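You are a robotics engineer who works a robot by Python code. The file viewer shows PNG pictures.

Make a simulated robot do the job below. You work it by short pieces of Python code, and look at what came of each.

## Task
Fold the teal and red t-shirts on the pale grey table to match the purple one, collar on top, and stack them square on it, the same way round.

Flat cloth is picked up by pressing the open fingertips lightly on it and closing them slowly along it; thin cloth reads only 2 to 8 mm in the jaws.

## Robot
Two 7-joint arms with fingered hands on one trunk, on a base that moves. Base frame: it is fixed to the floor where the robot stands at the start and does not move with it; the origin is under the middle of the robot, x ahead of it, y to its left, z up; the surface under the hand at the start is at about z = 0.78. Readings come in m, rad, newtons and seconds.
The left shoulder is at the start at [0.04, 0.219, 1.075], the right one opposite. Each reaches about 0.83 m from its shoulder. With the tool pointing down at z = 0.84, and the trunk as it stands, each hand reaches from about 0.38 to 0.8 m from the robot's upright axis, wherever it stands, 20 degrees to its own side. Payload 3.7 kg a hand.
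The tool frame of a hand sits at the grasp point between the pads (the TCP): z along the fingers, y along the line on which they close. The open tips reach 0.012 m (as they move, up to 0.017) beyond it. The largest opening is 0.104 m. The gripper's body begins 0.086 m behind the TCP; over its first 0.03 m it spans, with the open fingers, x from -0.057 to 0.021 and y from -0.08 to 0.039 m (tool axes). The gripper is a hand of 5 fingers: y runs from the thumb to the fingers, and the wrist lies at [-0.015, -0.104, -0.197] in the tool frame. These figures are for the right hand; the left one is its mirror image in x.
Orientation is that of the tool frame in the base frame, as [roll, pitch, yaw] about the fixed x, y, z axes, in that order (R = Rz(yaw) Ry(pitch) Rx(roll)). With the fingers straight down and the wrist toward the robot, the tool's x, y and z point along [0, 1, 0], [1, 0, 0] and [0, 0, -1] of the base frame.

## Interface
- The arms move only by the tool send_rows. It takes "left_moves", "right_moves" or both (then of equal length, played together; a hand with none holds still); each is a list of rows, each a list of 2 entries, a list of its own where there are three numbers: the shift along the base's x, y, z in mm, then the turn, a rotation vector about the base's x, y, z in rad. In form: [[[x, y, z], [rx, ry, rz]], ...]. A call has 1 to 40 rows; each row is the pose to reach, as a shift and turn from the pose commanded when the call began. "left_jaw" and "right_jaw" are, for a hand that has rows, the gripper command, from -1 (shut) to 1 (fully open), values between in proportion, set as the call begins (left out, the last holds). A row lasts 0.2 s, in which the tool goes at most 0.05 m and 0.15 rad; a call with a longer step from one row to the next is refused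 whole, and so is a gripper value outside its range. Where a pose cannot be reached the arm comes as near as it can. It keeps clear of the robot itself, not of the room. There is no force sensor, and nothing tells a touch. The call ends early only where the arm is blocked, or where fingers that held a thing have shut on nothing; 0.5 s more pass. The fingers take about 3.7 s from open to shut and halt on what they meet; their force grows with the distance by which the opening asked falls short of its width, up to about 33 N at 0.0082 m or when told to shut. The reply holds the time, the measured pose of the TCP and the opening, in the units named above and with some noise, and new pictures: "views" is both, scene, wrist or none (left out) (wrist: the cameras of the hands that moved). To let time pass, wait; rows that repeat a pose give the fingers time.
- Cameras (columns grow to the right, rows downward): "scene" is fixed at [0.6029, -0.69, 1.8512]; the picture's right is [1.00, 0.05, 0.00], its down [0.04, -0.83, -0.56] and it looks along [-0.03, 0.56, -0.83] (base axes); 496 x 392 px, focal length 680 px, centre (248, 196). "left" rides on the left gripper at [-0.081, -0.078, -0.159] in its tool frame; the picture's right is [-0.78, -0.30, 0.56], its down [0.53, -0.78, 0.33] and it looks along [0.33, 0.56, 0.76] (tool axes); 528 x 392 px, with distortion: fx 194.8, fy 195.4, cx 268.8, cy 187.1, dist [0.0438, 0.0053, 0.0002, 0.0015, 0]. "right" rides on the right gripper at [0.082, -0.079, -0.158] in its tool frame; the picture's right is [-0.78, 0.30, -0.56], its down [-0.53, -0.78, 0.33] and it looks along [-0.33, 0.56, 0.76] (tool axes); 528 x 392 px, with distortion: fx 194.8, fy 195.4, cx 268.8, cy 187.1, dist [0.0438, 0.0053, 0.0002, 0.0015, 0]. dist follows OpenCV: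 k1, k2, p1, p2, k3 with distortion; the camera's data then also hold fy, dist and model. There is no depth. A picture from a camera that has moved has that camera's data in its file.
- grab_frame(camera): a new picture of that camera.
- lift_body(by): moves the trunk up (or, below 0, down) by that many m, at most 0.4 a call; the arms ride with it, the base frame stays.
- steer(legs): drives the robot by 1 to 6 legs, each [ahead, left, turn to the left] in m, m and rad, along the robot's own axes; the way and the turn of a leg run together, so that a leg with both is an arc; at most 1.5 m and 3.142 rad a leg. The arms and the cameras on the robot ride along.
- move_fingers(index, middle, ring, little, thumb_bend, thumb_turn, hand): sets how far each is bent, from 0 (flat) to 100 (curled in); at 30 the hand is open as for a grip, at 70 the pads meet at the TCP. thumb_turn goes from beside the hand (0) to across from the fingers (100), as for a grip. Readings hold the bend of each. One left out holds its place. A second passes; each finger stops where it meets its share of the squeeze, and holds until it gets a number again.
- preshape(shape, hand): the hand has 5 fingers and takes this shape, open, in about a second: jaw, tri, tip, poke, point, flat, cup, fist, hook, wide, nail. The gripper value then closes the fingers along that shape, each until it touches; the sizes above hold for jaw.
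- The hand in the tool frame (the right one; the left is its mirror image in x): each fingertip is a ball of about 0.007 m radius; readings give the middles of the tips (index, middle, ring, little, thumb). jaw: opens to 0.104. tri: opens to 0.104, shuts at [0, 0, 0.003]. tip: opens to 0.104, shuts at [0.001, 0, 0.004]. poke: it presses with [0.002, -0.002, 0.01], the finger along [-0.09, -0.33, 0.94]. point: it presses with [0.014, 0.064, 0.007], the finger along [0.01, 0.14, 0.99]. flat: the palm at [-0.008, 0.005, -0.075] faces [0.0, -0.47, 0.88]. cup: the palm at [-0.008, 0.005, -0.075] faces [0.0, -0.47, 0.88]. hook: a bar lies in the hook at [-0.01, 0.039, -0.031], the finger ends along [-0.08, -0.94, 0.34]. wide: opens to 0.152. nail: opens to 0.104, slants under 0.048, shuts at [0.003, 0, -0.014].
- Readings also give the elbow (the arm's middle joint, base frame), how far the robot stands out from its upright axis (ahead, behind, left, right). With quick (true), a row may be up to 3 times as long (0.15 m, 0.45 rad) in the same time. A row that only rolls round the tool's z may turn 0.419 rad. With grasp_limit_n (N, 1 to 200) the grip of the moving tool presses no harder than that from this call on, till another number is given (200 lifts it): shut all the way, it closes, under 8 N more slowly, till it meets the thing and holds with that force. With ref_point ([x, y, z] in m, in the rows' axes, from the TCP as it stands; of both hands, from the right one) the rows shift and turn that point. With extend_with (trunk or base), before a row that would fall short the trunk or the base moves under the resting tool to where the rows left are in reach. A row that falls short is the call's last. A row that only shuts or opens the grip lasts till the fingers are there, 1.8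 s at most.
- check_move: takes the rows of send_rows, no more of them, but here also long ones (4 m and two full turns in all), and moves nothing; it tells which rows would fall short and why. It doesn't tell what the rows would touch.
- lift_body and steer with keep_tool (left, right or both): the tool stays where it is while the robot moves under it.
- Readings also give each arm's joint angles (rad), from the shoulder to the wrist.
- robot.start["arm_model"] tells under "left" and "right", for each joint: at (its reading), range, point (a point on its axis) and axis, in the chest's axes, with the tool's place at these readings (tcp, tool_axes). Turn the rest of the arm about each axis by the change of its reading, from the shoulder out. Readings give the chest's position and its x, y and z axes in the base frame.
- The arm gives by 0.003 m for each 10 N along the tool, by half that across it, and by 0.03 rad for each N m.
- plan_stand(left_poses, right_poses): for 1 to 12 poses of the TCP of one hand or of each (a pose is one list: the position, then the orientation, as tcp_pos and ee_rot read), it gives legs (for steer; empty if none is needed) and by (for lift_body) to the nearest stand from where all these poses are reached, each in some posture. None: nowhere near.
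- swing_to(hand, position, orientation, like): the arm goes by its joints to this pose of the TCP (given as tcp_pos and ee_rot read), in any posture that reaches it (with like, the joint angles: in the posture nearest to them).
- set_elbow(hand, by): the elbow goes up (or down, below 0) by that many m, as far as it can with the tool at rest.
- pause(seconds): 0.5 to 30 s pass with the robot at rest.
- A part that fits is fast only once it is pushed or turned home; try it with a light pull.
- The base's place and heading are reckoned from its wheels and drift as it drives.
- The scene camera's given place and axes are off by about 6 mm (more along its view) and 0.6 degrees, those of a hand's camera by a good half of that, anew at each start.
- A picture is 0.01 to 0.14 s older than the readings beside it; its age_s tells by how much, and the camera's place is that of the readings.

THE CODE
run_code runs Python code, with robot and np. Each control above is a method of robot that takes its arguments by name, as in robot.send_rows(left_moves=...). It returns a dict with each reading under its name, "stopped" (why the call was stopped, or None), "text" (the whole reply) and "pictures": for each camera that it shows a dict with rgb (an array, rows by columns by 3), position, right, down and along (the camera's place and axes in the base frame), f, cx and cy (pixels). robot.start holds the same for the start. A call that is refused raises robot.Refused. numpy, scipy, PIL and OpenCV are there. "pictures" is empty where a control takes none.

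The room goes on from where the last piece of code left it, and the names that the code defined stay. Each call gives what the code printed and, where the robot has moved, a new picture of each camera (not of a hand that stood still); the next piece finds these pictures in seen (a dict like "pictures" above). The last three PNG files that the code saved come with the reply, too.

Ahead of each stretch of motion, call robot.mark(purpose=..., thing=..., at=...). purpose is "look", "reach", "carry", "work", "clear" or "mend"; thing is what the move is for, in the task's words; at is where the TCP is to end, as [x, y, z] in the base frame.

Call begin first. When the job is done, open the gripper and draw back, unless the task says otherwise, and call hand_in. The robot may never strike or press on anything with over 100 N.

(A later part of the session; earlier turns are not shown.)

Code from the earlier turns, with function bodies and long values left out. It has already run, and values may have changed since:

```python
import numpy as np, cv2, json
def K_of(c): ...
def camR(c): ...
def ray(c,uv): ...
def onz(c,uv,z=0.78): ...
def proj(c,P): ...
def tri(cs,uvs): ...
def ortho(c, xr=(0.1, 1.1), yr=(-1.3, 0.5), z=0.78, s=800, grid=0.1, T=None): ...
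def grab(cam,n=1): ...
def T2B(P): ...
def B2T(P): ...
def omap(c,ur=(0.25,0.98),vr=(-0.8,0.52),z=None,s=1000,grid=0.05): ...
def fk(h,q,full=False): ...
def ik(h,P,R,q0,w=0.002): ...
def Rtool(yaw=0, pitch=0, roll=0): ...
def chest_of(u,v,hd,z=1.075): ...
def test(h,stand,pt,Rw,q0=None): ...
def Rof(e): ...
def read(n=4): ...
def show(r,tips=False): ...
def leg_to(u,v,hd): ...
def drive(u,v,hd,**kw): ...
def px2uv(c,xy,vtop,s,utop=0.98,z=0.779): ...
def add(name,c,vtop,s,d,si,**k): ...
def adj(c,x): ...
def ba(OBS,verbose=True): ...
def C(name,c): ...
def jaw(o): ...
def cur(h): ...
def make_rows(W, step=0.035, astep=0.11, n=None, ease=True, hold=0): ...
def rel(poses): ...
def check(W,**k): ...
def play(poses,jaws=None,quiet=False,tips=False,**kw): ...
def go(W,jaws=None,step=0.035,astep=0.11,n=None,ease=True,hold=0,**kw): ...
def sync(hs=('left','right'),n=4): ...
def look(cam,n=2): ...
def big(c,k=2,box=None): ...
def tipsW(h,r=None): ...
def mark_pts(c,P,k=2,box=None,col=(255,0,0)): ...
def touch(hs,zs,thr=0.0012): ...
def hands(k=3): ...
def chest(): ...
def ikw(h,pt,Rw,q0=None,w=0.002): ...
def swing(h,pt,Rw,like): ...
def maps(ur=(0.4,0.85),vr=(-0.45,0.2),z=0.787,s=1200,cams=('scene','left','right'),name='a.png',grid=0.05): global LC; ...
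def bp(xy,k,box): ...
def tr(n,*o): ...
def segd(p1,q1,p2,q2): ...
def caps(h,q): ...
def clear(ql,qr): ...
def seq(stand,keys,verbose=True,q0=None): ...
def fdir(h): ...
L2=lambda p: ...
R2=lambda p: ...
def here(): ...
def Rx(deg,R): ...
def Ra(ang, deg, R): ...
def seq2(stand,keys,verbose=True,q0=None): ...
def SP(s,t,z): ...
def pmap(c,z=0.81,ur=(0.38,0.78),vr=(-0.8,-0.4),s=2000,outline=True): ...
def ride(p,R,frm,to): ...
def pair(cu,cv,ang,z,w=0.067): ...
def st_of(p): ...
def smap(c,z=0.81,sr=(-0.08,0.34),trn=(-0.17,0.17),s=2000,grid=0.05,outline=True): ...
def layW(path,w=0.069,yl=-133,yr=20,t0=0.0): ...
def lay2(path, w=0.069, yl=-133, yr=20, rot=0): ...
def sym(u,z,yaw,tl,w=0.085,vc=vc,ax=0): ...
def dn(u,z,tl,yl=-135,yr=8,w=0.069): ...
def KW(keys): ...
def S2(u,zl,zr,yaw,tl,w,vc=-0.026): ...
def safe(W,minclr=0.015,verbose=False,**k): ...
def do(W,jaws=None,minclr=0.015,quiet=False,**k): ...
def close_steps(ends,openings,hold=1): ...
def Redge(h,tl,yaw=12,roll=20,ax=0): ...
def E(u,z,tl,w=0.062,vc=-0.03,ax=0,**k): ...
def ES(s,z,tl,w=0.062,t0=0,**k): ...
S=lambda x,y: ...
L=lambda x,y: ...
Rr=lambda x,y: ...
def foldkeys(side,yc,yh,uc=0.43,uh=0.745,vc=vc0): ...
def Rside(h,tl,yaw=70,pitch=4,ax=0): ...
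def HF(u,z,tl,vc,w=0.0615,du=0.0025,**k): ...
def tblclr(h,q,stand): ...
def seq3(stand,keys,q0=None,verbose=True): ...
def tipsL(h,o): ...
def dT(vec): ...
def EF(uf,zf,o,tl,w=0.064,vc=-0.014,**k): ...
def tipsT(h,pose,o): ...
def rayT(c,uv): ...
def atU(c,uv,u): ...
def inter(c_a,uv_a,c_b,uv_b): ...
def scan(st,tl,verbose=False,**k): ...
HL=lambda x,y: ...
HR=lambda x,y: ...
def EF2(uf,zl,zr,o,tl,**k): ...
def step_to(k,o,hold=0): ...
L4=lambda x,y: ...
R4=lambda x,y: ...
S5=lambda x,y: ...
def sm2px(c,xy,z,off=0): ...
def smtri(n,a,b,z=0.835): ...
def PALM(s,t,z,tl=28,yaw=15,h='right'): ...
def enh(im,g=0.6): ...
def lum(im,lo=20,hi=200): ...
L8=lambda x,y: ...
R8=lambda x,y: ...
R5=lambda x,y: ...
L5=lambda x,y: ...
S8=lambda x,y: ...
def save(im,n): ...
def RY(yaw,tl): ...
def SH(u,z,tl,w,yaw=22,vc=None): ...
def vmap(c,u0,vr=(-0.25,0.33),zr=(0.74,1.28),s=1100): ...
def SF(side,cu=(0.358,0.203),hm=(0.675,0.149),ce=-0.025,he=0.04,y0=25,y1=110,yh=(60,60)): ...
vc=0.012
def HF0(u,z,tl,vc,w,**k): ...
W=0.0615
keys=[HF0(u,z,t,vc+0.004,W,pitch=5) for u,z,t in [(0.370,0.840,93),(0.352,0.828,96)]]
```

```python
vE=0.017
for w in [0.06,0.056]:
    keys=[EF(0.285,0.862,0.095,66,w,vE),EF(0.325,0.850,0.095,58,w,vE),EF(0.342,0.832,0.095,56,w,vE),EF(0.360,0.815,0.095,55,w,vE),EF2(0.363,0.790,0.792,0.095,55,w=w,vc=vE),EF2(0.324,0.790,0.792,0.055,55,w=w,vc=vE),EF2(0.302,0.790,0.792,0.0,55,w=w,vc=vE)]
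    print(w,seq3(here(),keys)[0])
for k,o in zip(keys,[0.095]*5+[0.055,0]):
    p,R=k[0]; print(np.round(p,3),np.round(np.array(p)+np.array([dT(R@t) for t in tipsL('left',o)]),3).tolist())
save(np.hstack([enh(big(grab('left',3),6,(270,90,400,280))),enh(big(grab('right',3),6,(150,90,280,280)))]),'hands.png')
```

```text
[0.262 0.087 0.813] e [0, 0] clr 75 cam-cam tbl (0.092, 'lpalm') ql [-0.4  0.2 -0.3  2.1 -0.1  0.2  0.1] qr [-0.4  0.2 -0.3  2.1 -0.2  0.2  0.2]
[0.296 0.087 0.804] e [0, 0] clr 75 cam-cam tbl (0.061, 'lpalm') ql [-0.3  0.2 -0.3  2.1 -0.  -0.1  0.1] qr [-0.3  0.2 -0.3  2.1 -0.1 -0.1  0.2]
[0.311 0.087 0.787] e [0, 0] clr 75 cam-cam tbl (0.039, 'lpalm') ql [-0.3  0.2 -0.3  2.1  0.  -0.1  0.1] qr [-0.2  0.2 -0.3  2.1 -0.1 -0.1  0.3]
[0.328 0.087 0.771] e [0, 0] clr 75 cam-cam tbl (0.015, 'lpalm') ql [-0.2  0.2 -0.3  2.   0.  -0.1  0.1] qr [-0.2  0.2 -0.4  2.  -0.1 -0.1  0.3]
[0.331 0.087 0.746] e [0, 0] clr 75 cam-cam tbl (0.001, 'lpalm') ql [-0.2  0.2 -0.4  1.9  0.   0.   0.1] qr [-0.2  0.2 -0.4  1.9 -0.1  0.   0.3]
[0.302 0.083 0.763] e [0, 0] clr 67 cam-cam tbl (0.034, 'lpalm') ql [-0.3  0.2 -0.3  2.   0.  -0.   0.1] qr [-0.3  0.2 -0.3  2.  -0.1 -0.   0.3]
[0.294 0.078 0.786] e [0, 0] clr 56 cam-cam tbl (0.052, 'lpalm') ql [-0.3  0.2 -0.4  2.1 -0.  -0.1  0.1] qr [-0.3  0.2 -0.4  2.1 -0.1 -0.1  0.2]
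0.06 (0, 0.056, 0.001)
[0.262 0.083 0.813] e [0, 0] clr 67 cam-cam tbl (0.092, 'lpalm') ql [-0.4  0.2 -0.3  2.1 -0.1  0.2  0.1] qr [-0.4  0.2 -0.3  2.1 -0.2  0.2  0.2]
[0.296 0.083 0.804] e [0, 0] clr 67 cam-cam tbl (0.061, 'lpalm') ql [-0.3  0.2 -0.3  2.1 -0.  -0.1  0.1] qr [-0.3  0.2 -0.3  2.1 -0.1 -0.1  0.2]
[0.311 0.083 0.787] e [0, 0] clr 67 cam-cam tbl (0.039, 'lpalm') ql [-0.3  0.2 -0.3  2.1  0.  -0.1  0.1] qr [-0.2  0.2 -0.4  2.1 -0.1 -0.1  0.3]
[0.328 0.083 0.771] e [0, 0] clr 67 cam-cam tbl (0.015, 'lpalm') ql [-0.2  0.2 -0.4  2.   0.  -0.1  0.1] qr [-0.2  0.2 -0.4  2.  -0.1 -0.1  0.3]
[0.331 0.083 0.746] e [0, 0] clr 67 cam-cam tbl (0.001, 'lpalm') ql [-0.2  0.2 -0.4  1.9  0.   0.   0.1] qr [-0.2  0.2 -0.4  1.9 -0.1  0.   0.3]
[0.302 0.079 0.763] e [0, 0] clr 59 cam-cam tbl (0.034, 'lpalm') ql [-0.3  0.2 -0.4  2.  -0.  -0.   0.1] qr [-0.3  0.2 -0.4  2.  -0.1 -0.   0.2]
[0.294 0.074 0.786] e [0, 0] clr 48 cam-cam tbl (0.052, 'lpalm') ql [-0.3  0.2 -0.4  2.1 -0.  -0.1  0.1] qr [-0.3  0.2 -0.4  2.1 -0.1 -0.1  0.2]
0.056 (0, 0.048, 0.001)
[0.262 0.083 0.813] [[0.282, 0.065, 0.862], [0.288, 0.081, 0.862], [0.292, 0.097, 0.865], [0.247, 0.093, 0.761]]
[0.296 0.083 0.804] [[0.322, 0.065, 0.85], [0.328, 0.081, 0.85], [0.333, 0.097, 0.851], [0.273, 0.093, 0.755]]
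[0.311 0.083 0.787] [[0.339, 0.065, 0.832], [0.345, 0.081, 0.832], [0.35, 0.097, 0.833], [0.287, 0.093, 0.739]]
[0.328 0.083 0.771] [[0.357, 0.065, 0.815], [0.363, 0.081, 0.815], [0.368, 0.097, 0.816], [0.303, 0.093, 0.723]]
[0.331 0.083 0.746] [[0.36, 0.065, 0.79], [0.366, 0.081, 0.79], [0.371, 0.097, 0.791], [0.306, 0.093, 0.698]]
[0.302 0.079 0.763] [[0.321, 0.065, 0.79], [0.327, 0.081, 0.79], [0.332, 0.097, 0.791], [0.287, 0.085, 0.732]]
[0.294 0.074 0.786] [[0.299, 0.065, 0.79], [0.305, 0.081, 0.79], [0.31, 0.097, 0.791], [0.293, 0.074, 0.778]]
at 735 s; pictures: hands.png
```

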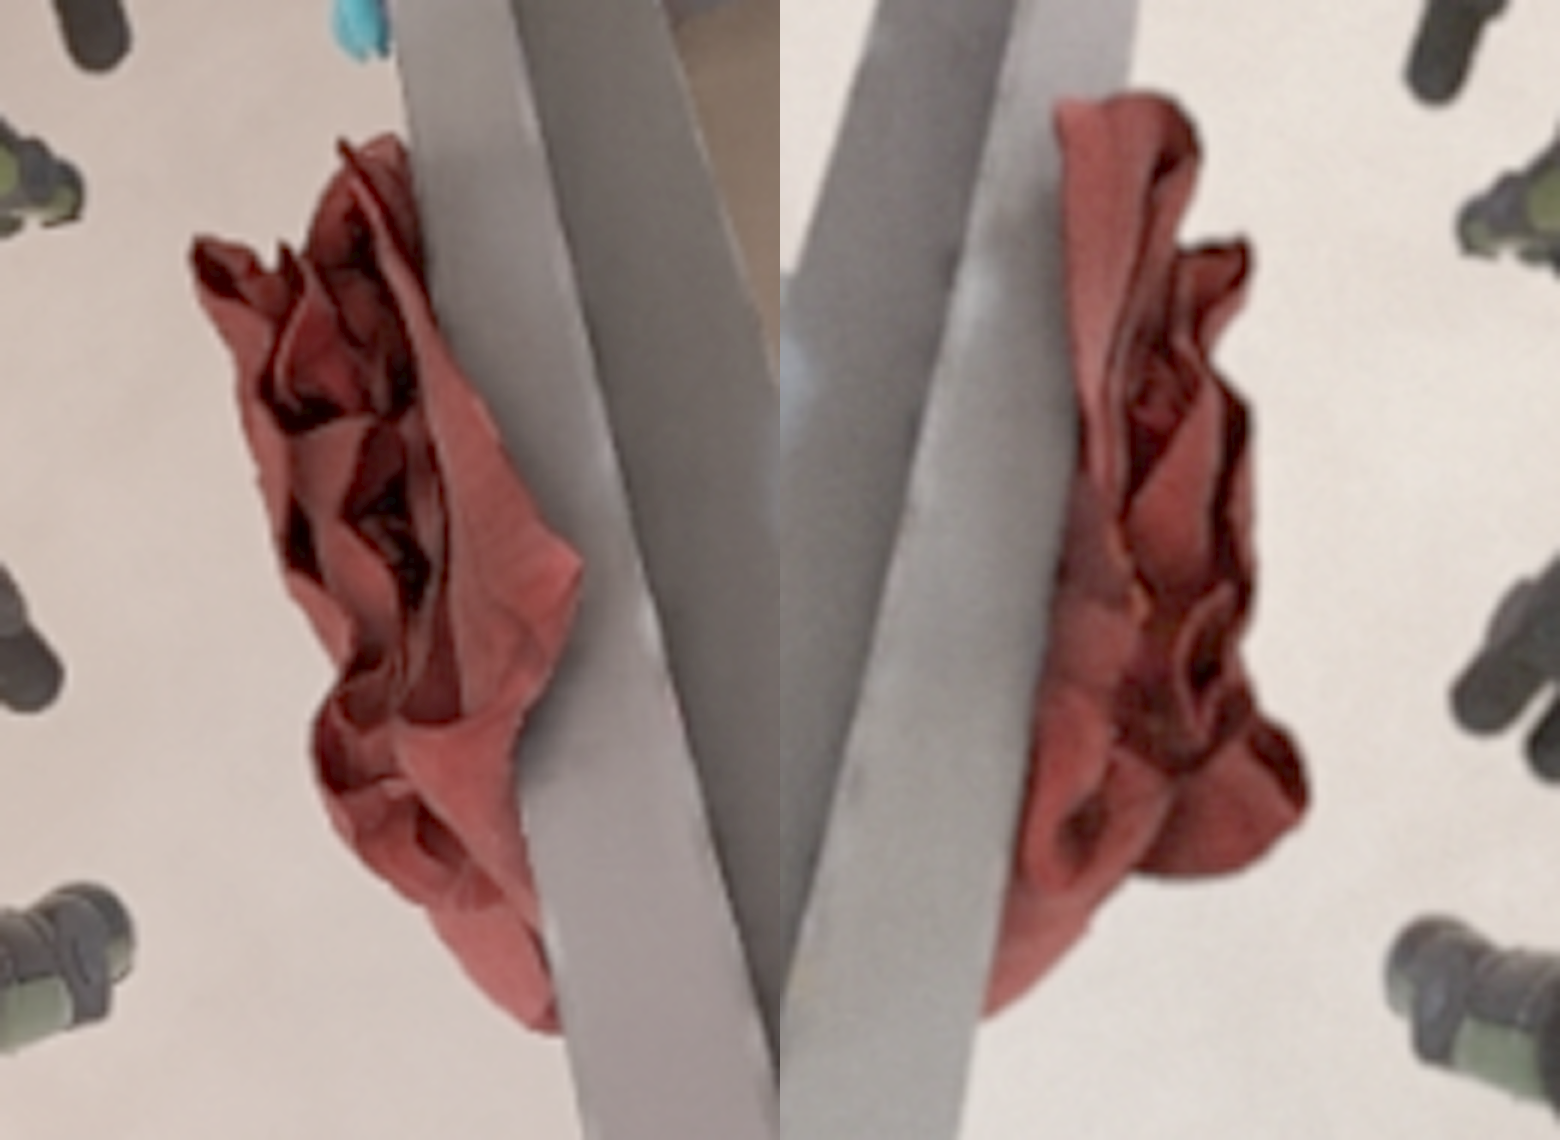

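```python
wE=0.057
robot.mark(purpose='reach',thing='red t-shirt',at=T2B((0.33,0.08,0.75)).tolist())
do(KW([EF(0.283,0.866,0.095,66,wE,vE)]),jaws={'left':0.095,'right':0.095},step=0.02,astep=0.11)
do(KW([EF(0.325,0.852,0.095,58,wE,vE),EF(0.345,0.835,0.095,56,wE,vE),EF(0.360,0.816,0.095,55,wE,vE)]),step=0.016,astep=0.08)
print(B2T(tipsW('left')).round(3),B2T(tipsW('right')).round(3))
save(np.hstack([enh(big(grab('left',3),2.5,(150,0,528,392))),enh(big(grab('right',3),2.5,(0,0,380,392)))]),'hands.png')
save(enh(big(grab('scene',3),6,(20,150,240,320))),'b.png')
```

```text
14 rows clr 69 cam-cam (now 72) ikerr 0 | every row is in reach 
t 737.9 stopped None
  left T [0.2599 0.0841 0.8169] err mm [-0.4  0.3  0.2] rot err [-0.003 -0.     0.004] open 0.0957 q [-0.44  0.21 -0.33  2.15 -0.06  0.16  0.06]
  right T [ 0.2598 -0.0504  0.8177] err mm [-0.5 -0.6  1. ] rot err [-0.003 -0.002  0.001] open 0.0934 q [-0.44  0.2  -0.32  2.15 -0.2   0.15  0.19]
  base T [-0.135  0.018] -0.1 chest z 1.0772
7 rows clr 69 cam-cam (now 69) ikerr 0 | every row is in reach 
t 739.9 stopped None
  left T [0.3287 0.0839 0.7722] err mm [0.4 0.1 0.3] rot err [-0.001 -0.004  0.   ] open 0.0957 q [-0.2   0.22 -0.35  1.98  0.02 -0.06  0.14]
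  right T [ 0.3283 -0.0504  0.7731] err mm [ 0.1 -0.6  1.2] rot err [-0.004 -0.004 -0.005] open 0.0934 q [-0.2   0.22 -0.35  1.98 -0.12 -0.07  0.26]
  base T [-0.135  0.018] -0.1 chest z 1.0773
[[0.356 0.067 0.816]
 [0.364 0.083 0.816]
 [0.367 0.098 0.818]
 [0.359 0.119 0.824]
 [0.303 0.094 0.725]] [[ 0.355 -0.034  0.812]
 [ 0.364 -0.048  0.817]
 [ 0.366 -0.065  0.819]
 [ 0.358 -0.085  0.827]
 [ 0.302 -0.06   0.725]]
at 740 s; pictures: scene, right, left, hands.png, b.png
```

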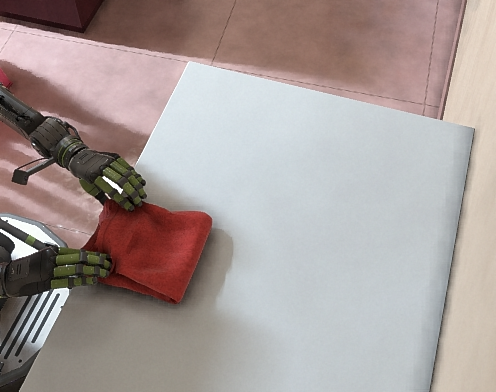

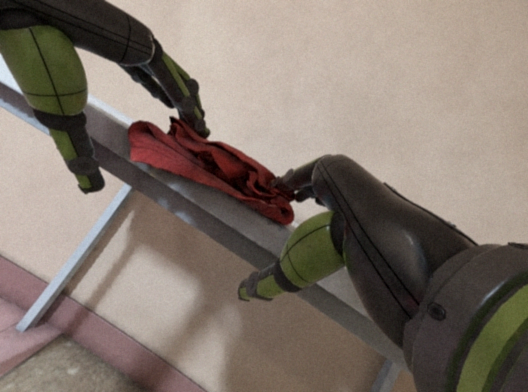

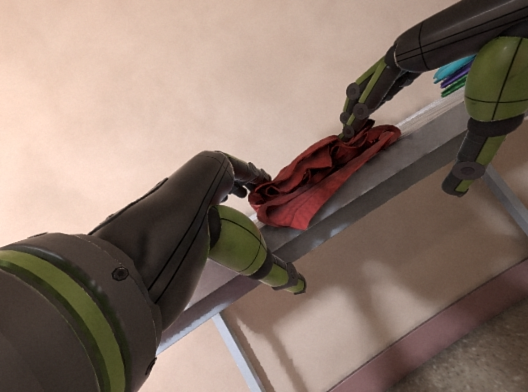

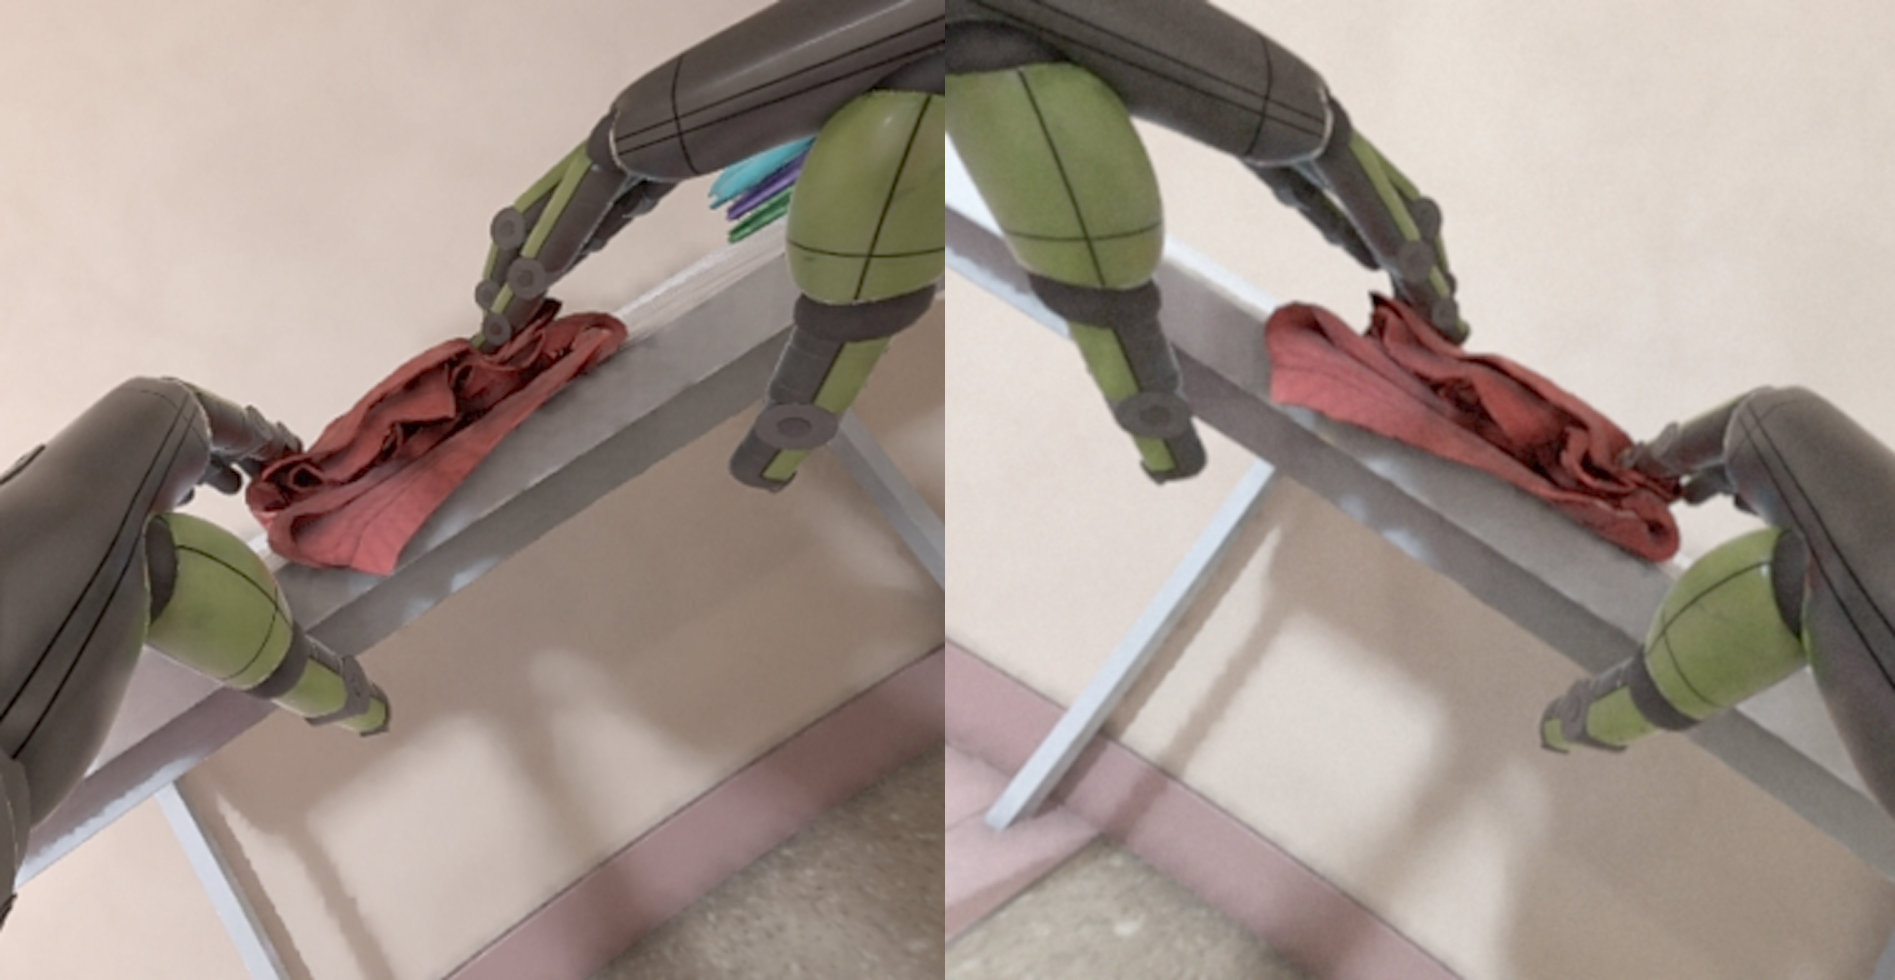

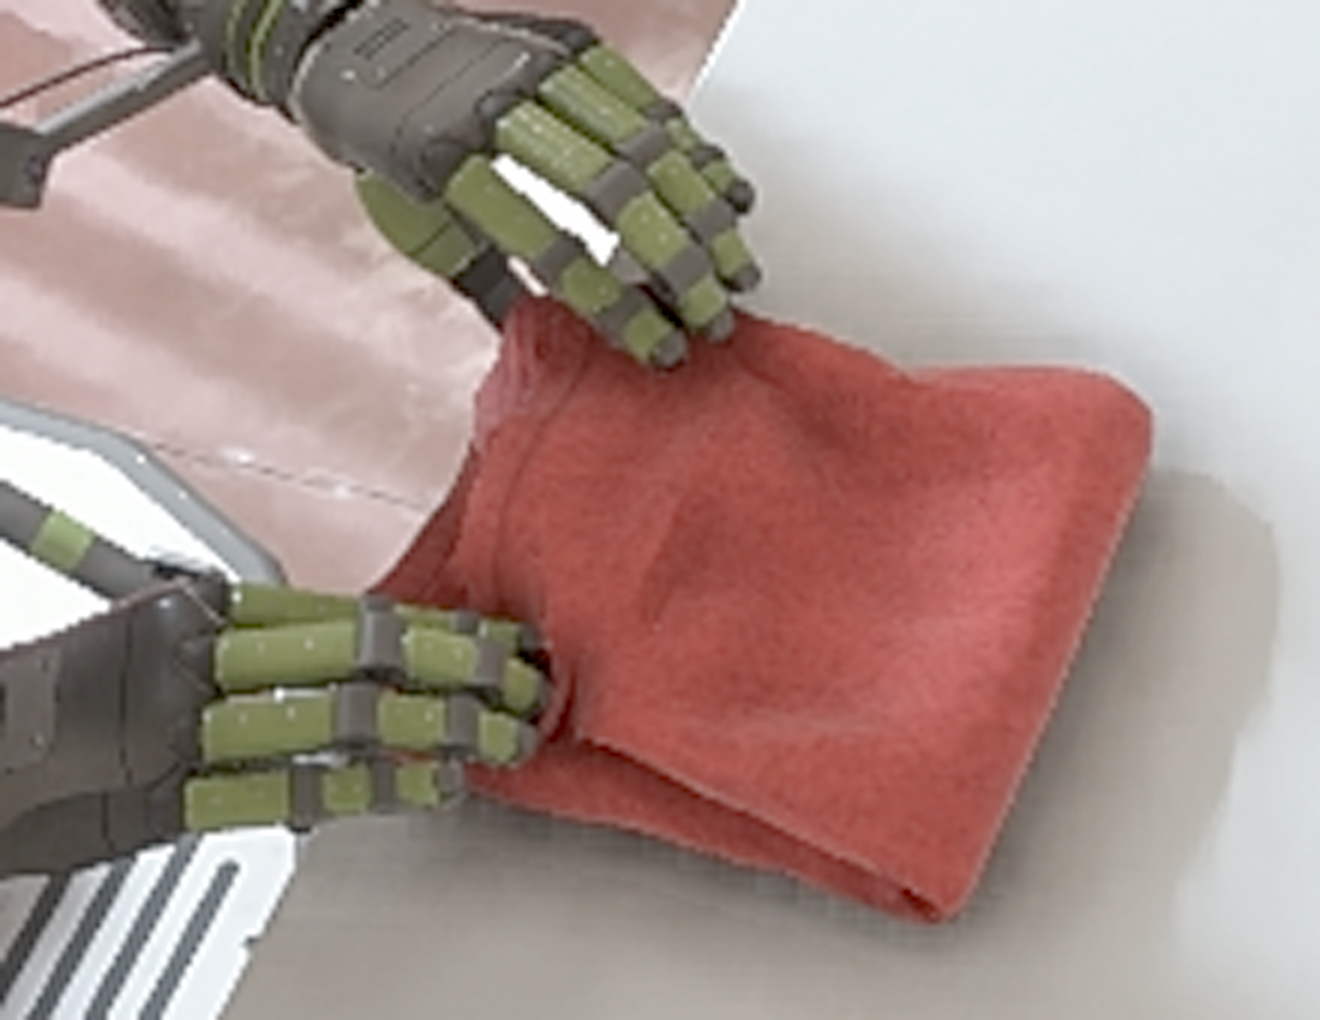

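```python
do(KW([EF2(0.364,0.791,0.793,0.095,55,w=wE,vc=vE)]),step=0.01,hold=1)
print(B2T(tipsW('left')).round(3),B2T(tipsW('right')).round(3))
save(np.hstack([enh(big(grab('left',3),4,(200,90,440,320))),enh(big(grab('right',3),4,(90,90,330,320)))]),'hands.png')
save(enh(big(grab('scene',3),6,(20,150,240,320))),'b.png')
```

```text
5 rows clr 69 cam-cam (now 68) ikerr 0 | every row is in reach 
t 741.5 stopped None
  left T [0.332  0.0841 0.7479] err mm [-0.2  0.3  1. ] rot err [-0.003 -0.008  0.   ] open 0.096 q [-0.2   0.22 -0.35  1.89  0.02  0.03  0.14]
  right T [ 0.3316 -0.05    0.7513] err mm [-0.7 -0.2  2.4] rot err [-0.002 -0.009 -0.005] open 0.0941 q [-0.2   0.21 -0.35  1.9  -0.12  0.02  0.26]
  base T [-0.135  0.018] -0.1 chest z 1.0773
[[0.36  0.066 0.793]
 [0.367 0.083 0.792]
 [0.37  0.098 0.794]
 [0.362 0.12  0.8  ]
 [0.307 0.094 0.7  ]] [[ 0.36  -0.032  0.796]
 [ 0.366 -0.048  0.797]
 [ 0.369 -0.065  0.797]
 [ 0.361 -0.085  0.805]
 [ 0.306 -0.06   0.703]]
at 742 s; pictures: scene, right, left, hands.png, b.png
```

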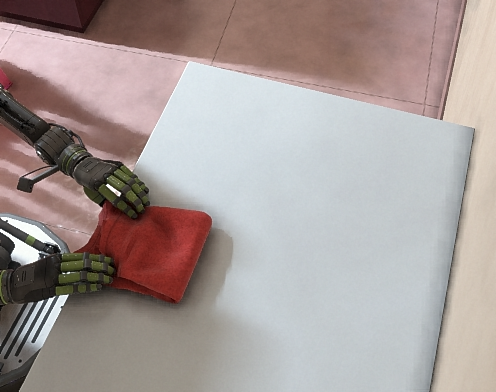

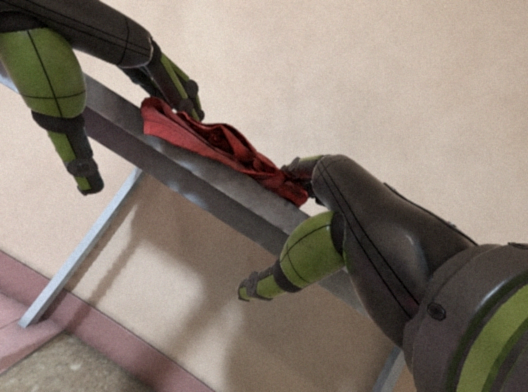

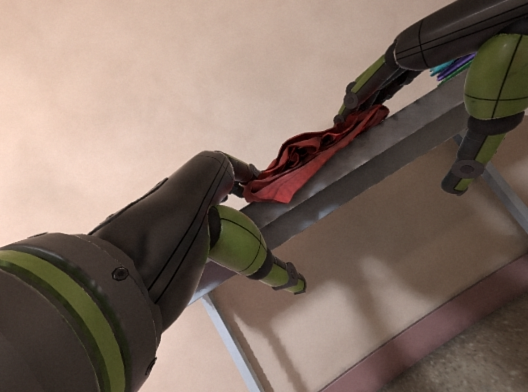

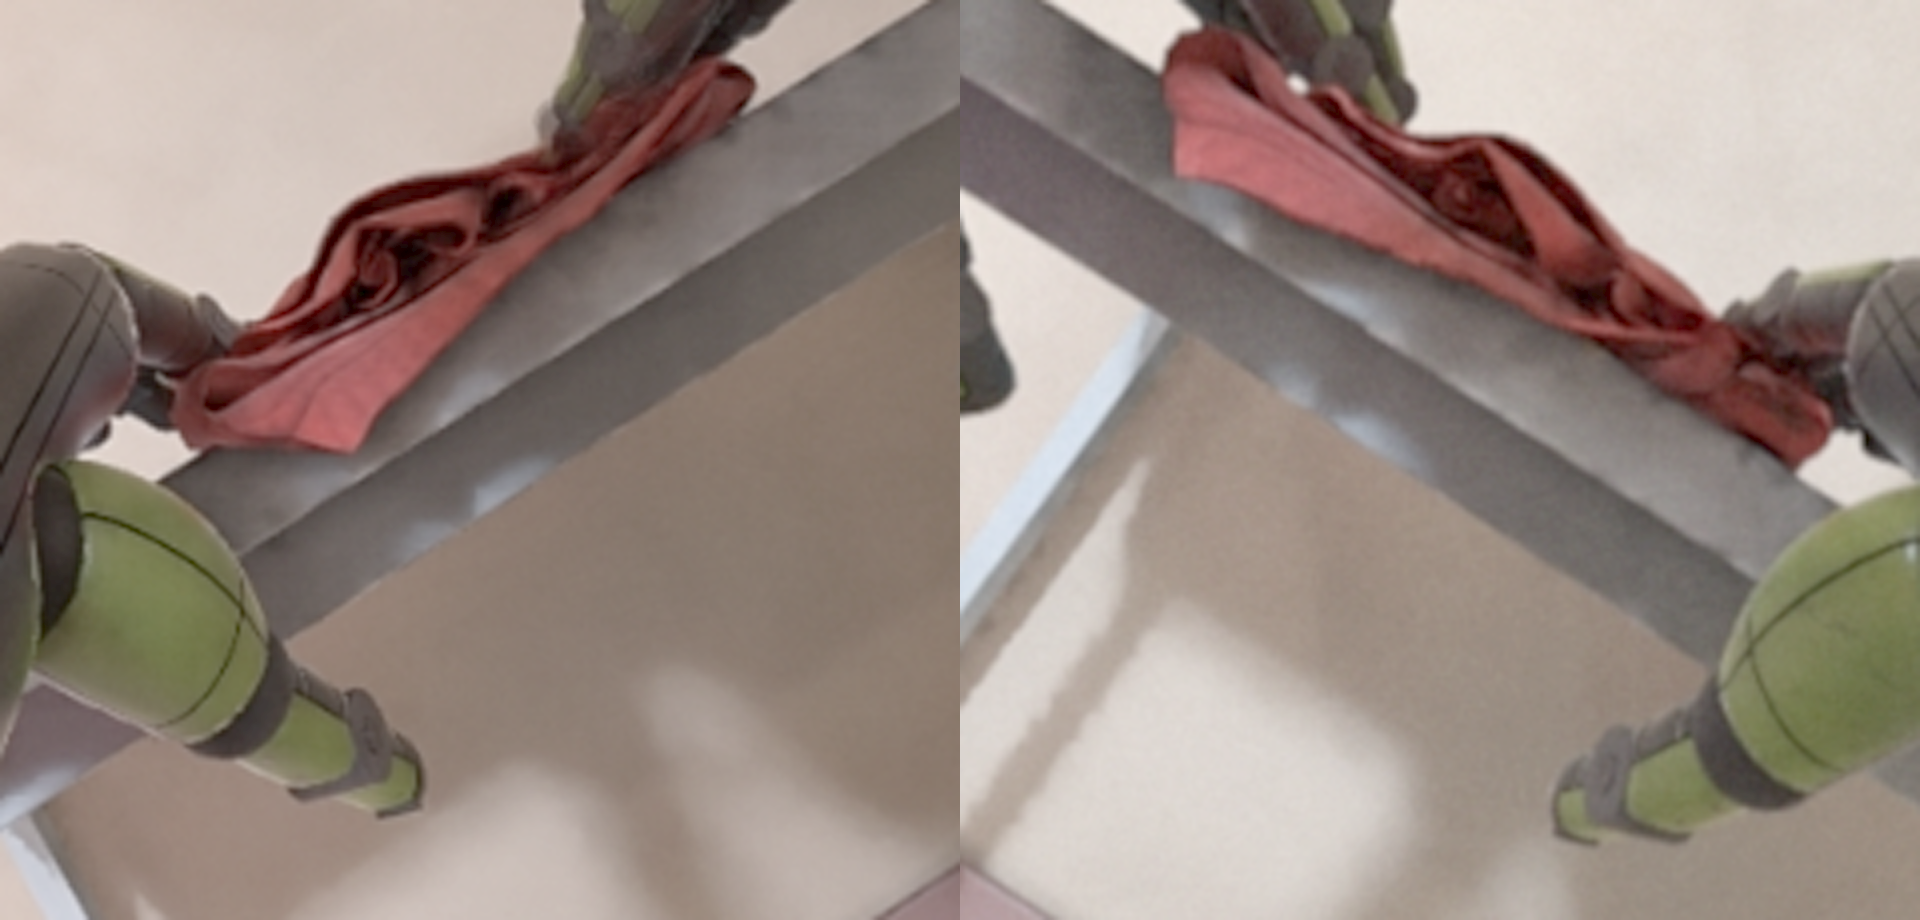

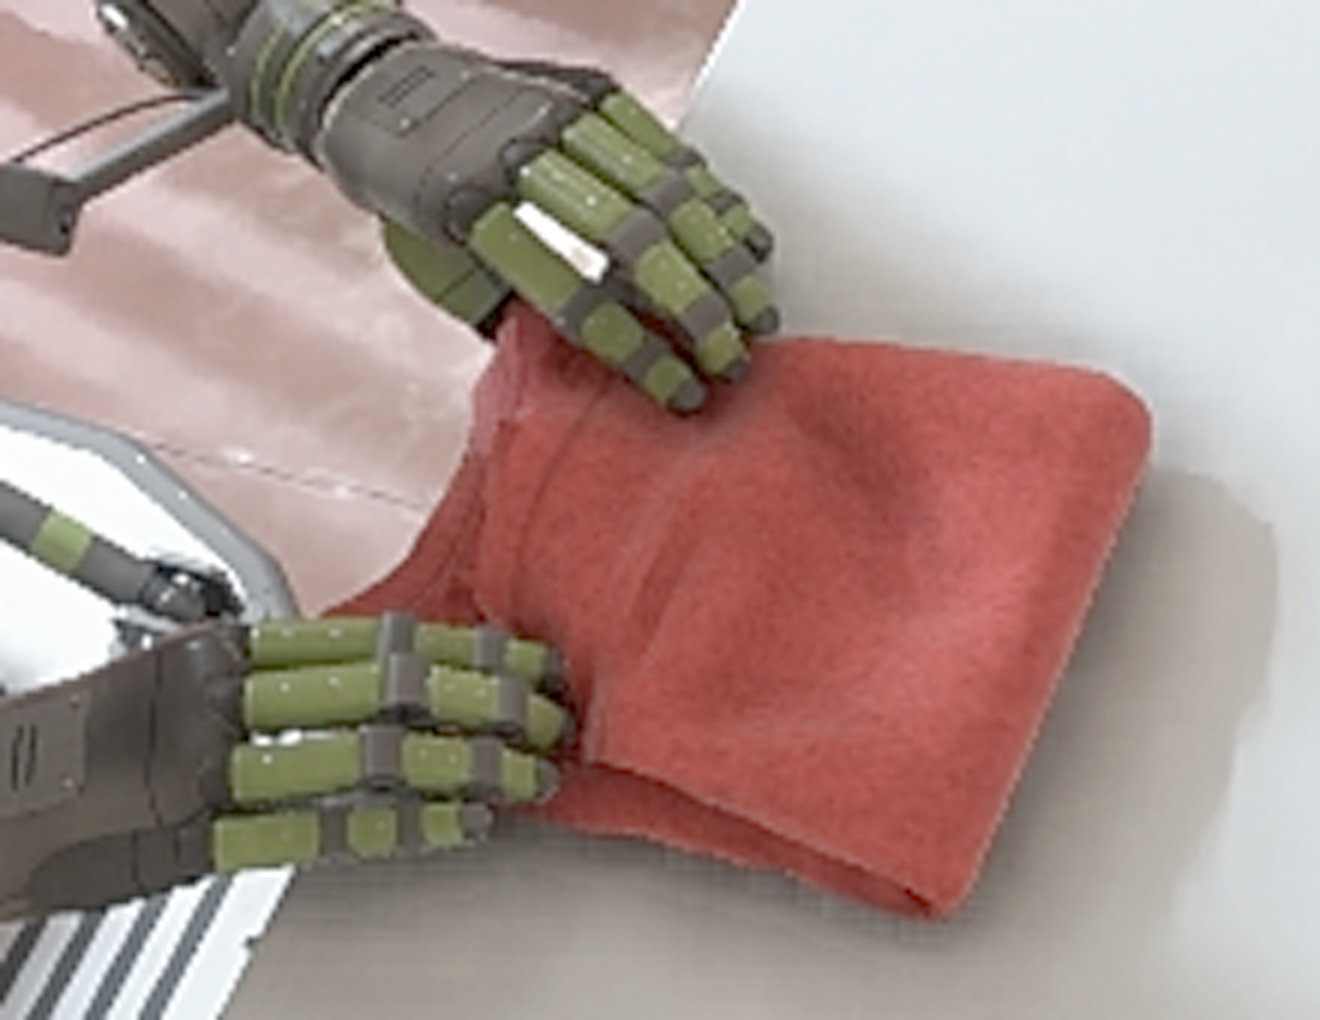

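```python
do(KW([EF2(0.324,0.7905,0.793,0.055,55,w=wE,vc=vE)]),jaws={'left':0.055,'right':0.055},n=7,ease=False)
print(B2T(tipsW('left')).round(3),B2T(tipsW('right')).round(3))
save(np.hstack([enh(big(grab('left',3),4,(200,90,440,320))),enh(big(grab('right',3),4,(90,90,330,320)))]),'hands.png')
maps((0.2,0.55),(-0.16,0.2),0.79,2400,cams=('scene',))
```

```text
7 rows clr 61 cam-cam (now 67) ikerr 0 | every row is in reach 
t 743.7 stopped None
  left T [0.3026 0.0797 0.7647] err mm [ 0.2 -0.2  1.5] rot err [-0.003 -0.008  0.002] open 0.0449 q [-0.29  0.21 -0.35  2.01 -0.   -0.01  0.12]
  right T [ 0.3021 -0.0463  0.767 ] err mm [-0.3 -0.4  1.3] rot err [-0.004 -0.006 -0.005] open 0.0512 q [-0.29  0.2  -0.35  2.02 -0.14 -0.03  0.24]
  base T [-0.135  0.018] -0.1 chest z 1.0773
[[0.32  0.066 0.79 ]
 [0.326 0.082 0.791]
 [0.332 0.098 0.796]
 [0.33  0.114 0.806]
 [0.295 0.08  0.755]] [[ 0.321 -0.032  0.795]
 [ 0.327 -0.048  0.795]
 [ 0.331 -0.066  0.796]
 [ 0.328 -0.082  0.804]
 [ 0.29  -0.051  0.743]]
at 745 s; pictures: scene, right, left, hands.png, a.png
```

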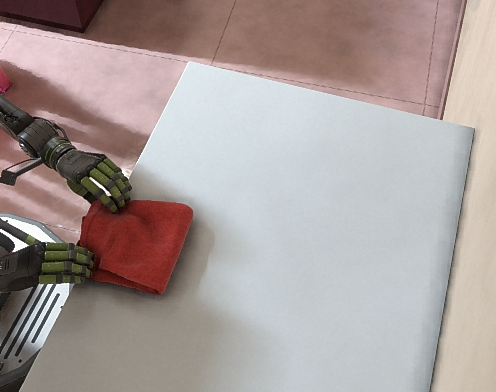

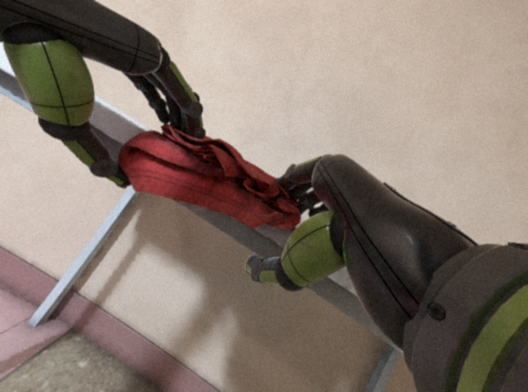

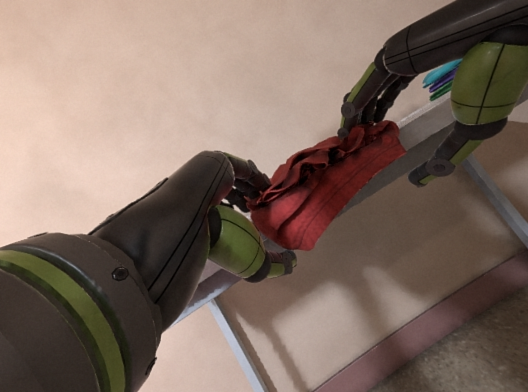

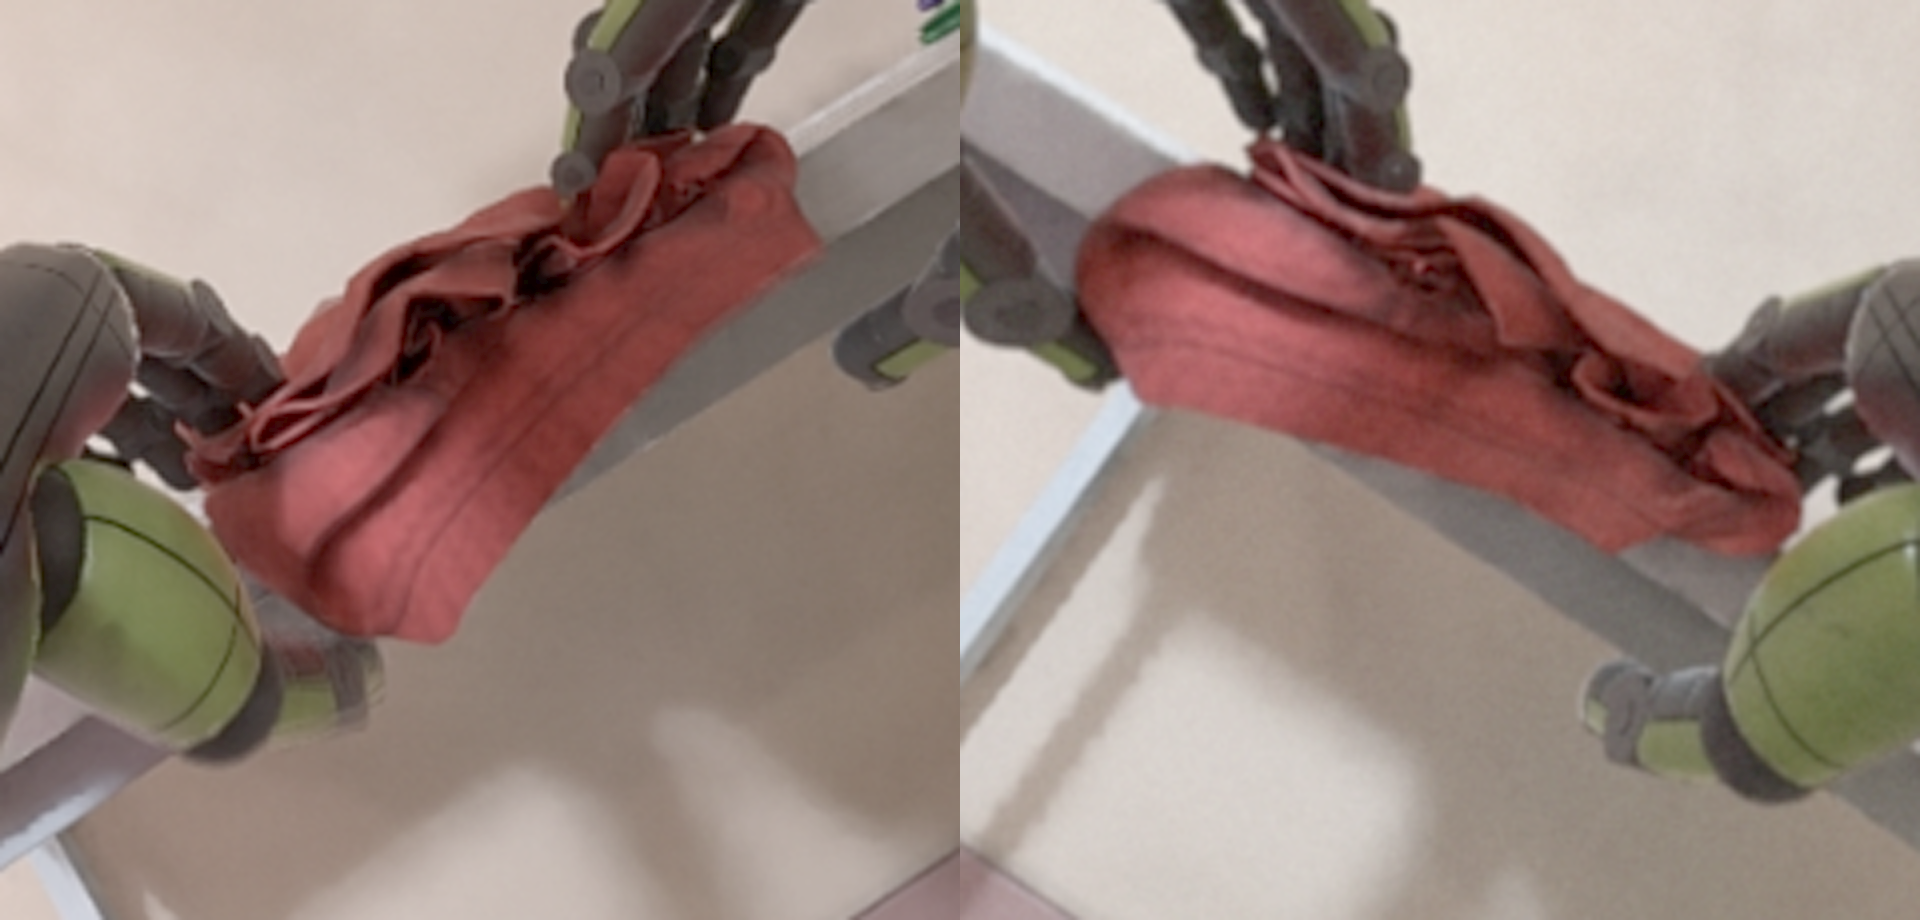

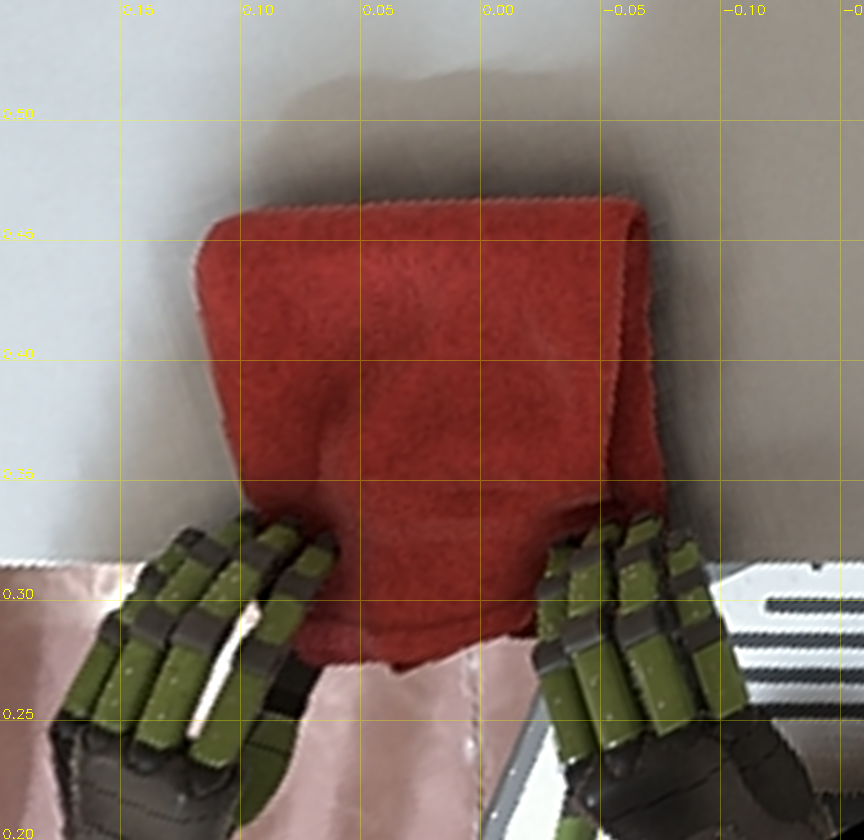

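```python
for uf,o in [(0.321,0.038),(0.313,0.022),(0.304,0.008),(0.302,0.0)]:
    r=step_to(EF2(uf,0.7905,0.7925,o,55,w=wE,vc=vE),o,hold=1 if o==0 else 0)
print(B2T(tipsW('left')).round(3),B2T(tipsW('right')).round(3),cur('left'),cur('right'))
save(np.hstack([enh(big(grab('left',3),4,(200,90,440,320))),enh(big(grab('right',3),4,(90,90,330,320)))]),'hands.png')
maps((0.2,0.55),(-0.16,0.2),0.79,2400,cams=('scene',))
```

```text
0.038 0.038 0.0403 [[0.316, 0.791], [0.324, 0.792], [0.294, 0.755]] [[0.318, 0.795], [0.325, 0.795], [0.294, 0.751]] None
0.022 0.0198 0.0238 [[0.309, 0.792], [0.315, 0.792], [0.296, 0.778]] [[0.311, 0.795], [0.318, 0.795], [0.292, 0.762]] None
0.008 0.0116 0.0149 [[0.3, 0.796], [0.308, 0.795], [0.29, 0.784]] [[0.303, 0.799], [0.308, 0.798], [0.292, 0.786]] None
0.0 0.0059 0.0076 [[0.303, 0.798], [0.309, 0.796], [0.292, 0.786]] [[0.304, 0.8], [0.309, 0.8], [0.293, 0.789]] None
[[0.303 0.065 0.798]
 [0.309 0.081 0.796]
 [0.307 0.1   0.792]
 [0.306 0.117 0.8  ]
 [0.292 0.075 0.786]] [[ 0.304 -0.035  0.8  ]
 [ 0.309 -0.047  0.8  ]
 [ 0.309 -0.065  0.795]
 [ 0.305 -0.081  0.803]
 [ 0.293 -0.043  0.789]] [0.294 0.075 0.786] [ 0.294 -0.041  0.788]
at 749 s; pictures: scene, right, left, hands.png, a.png
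```

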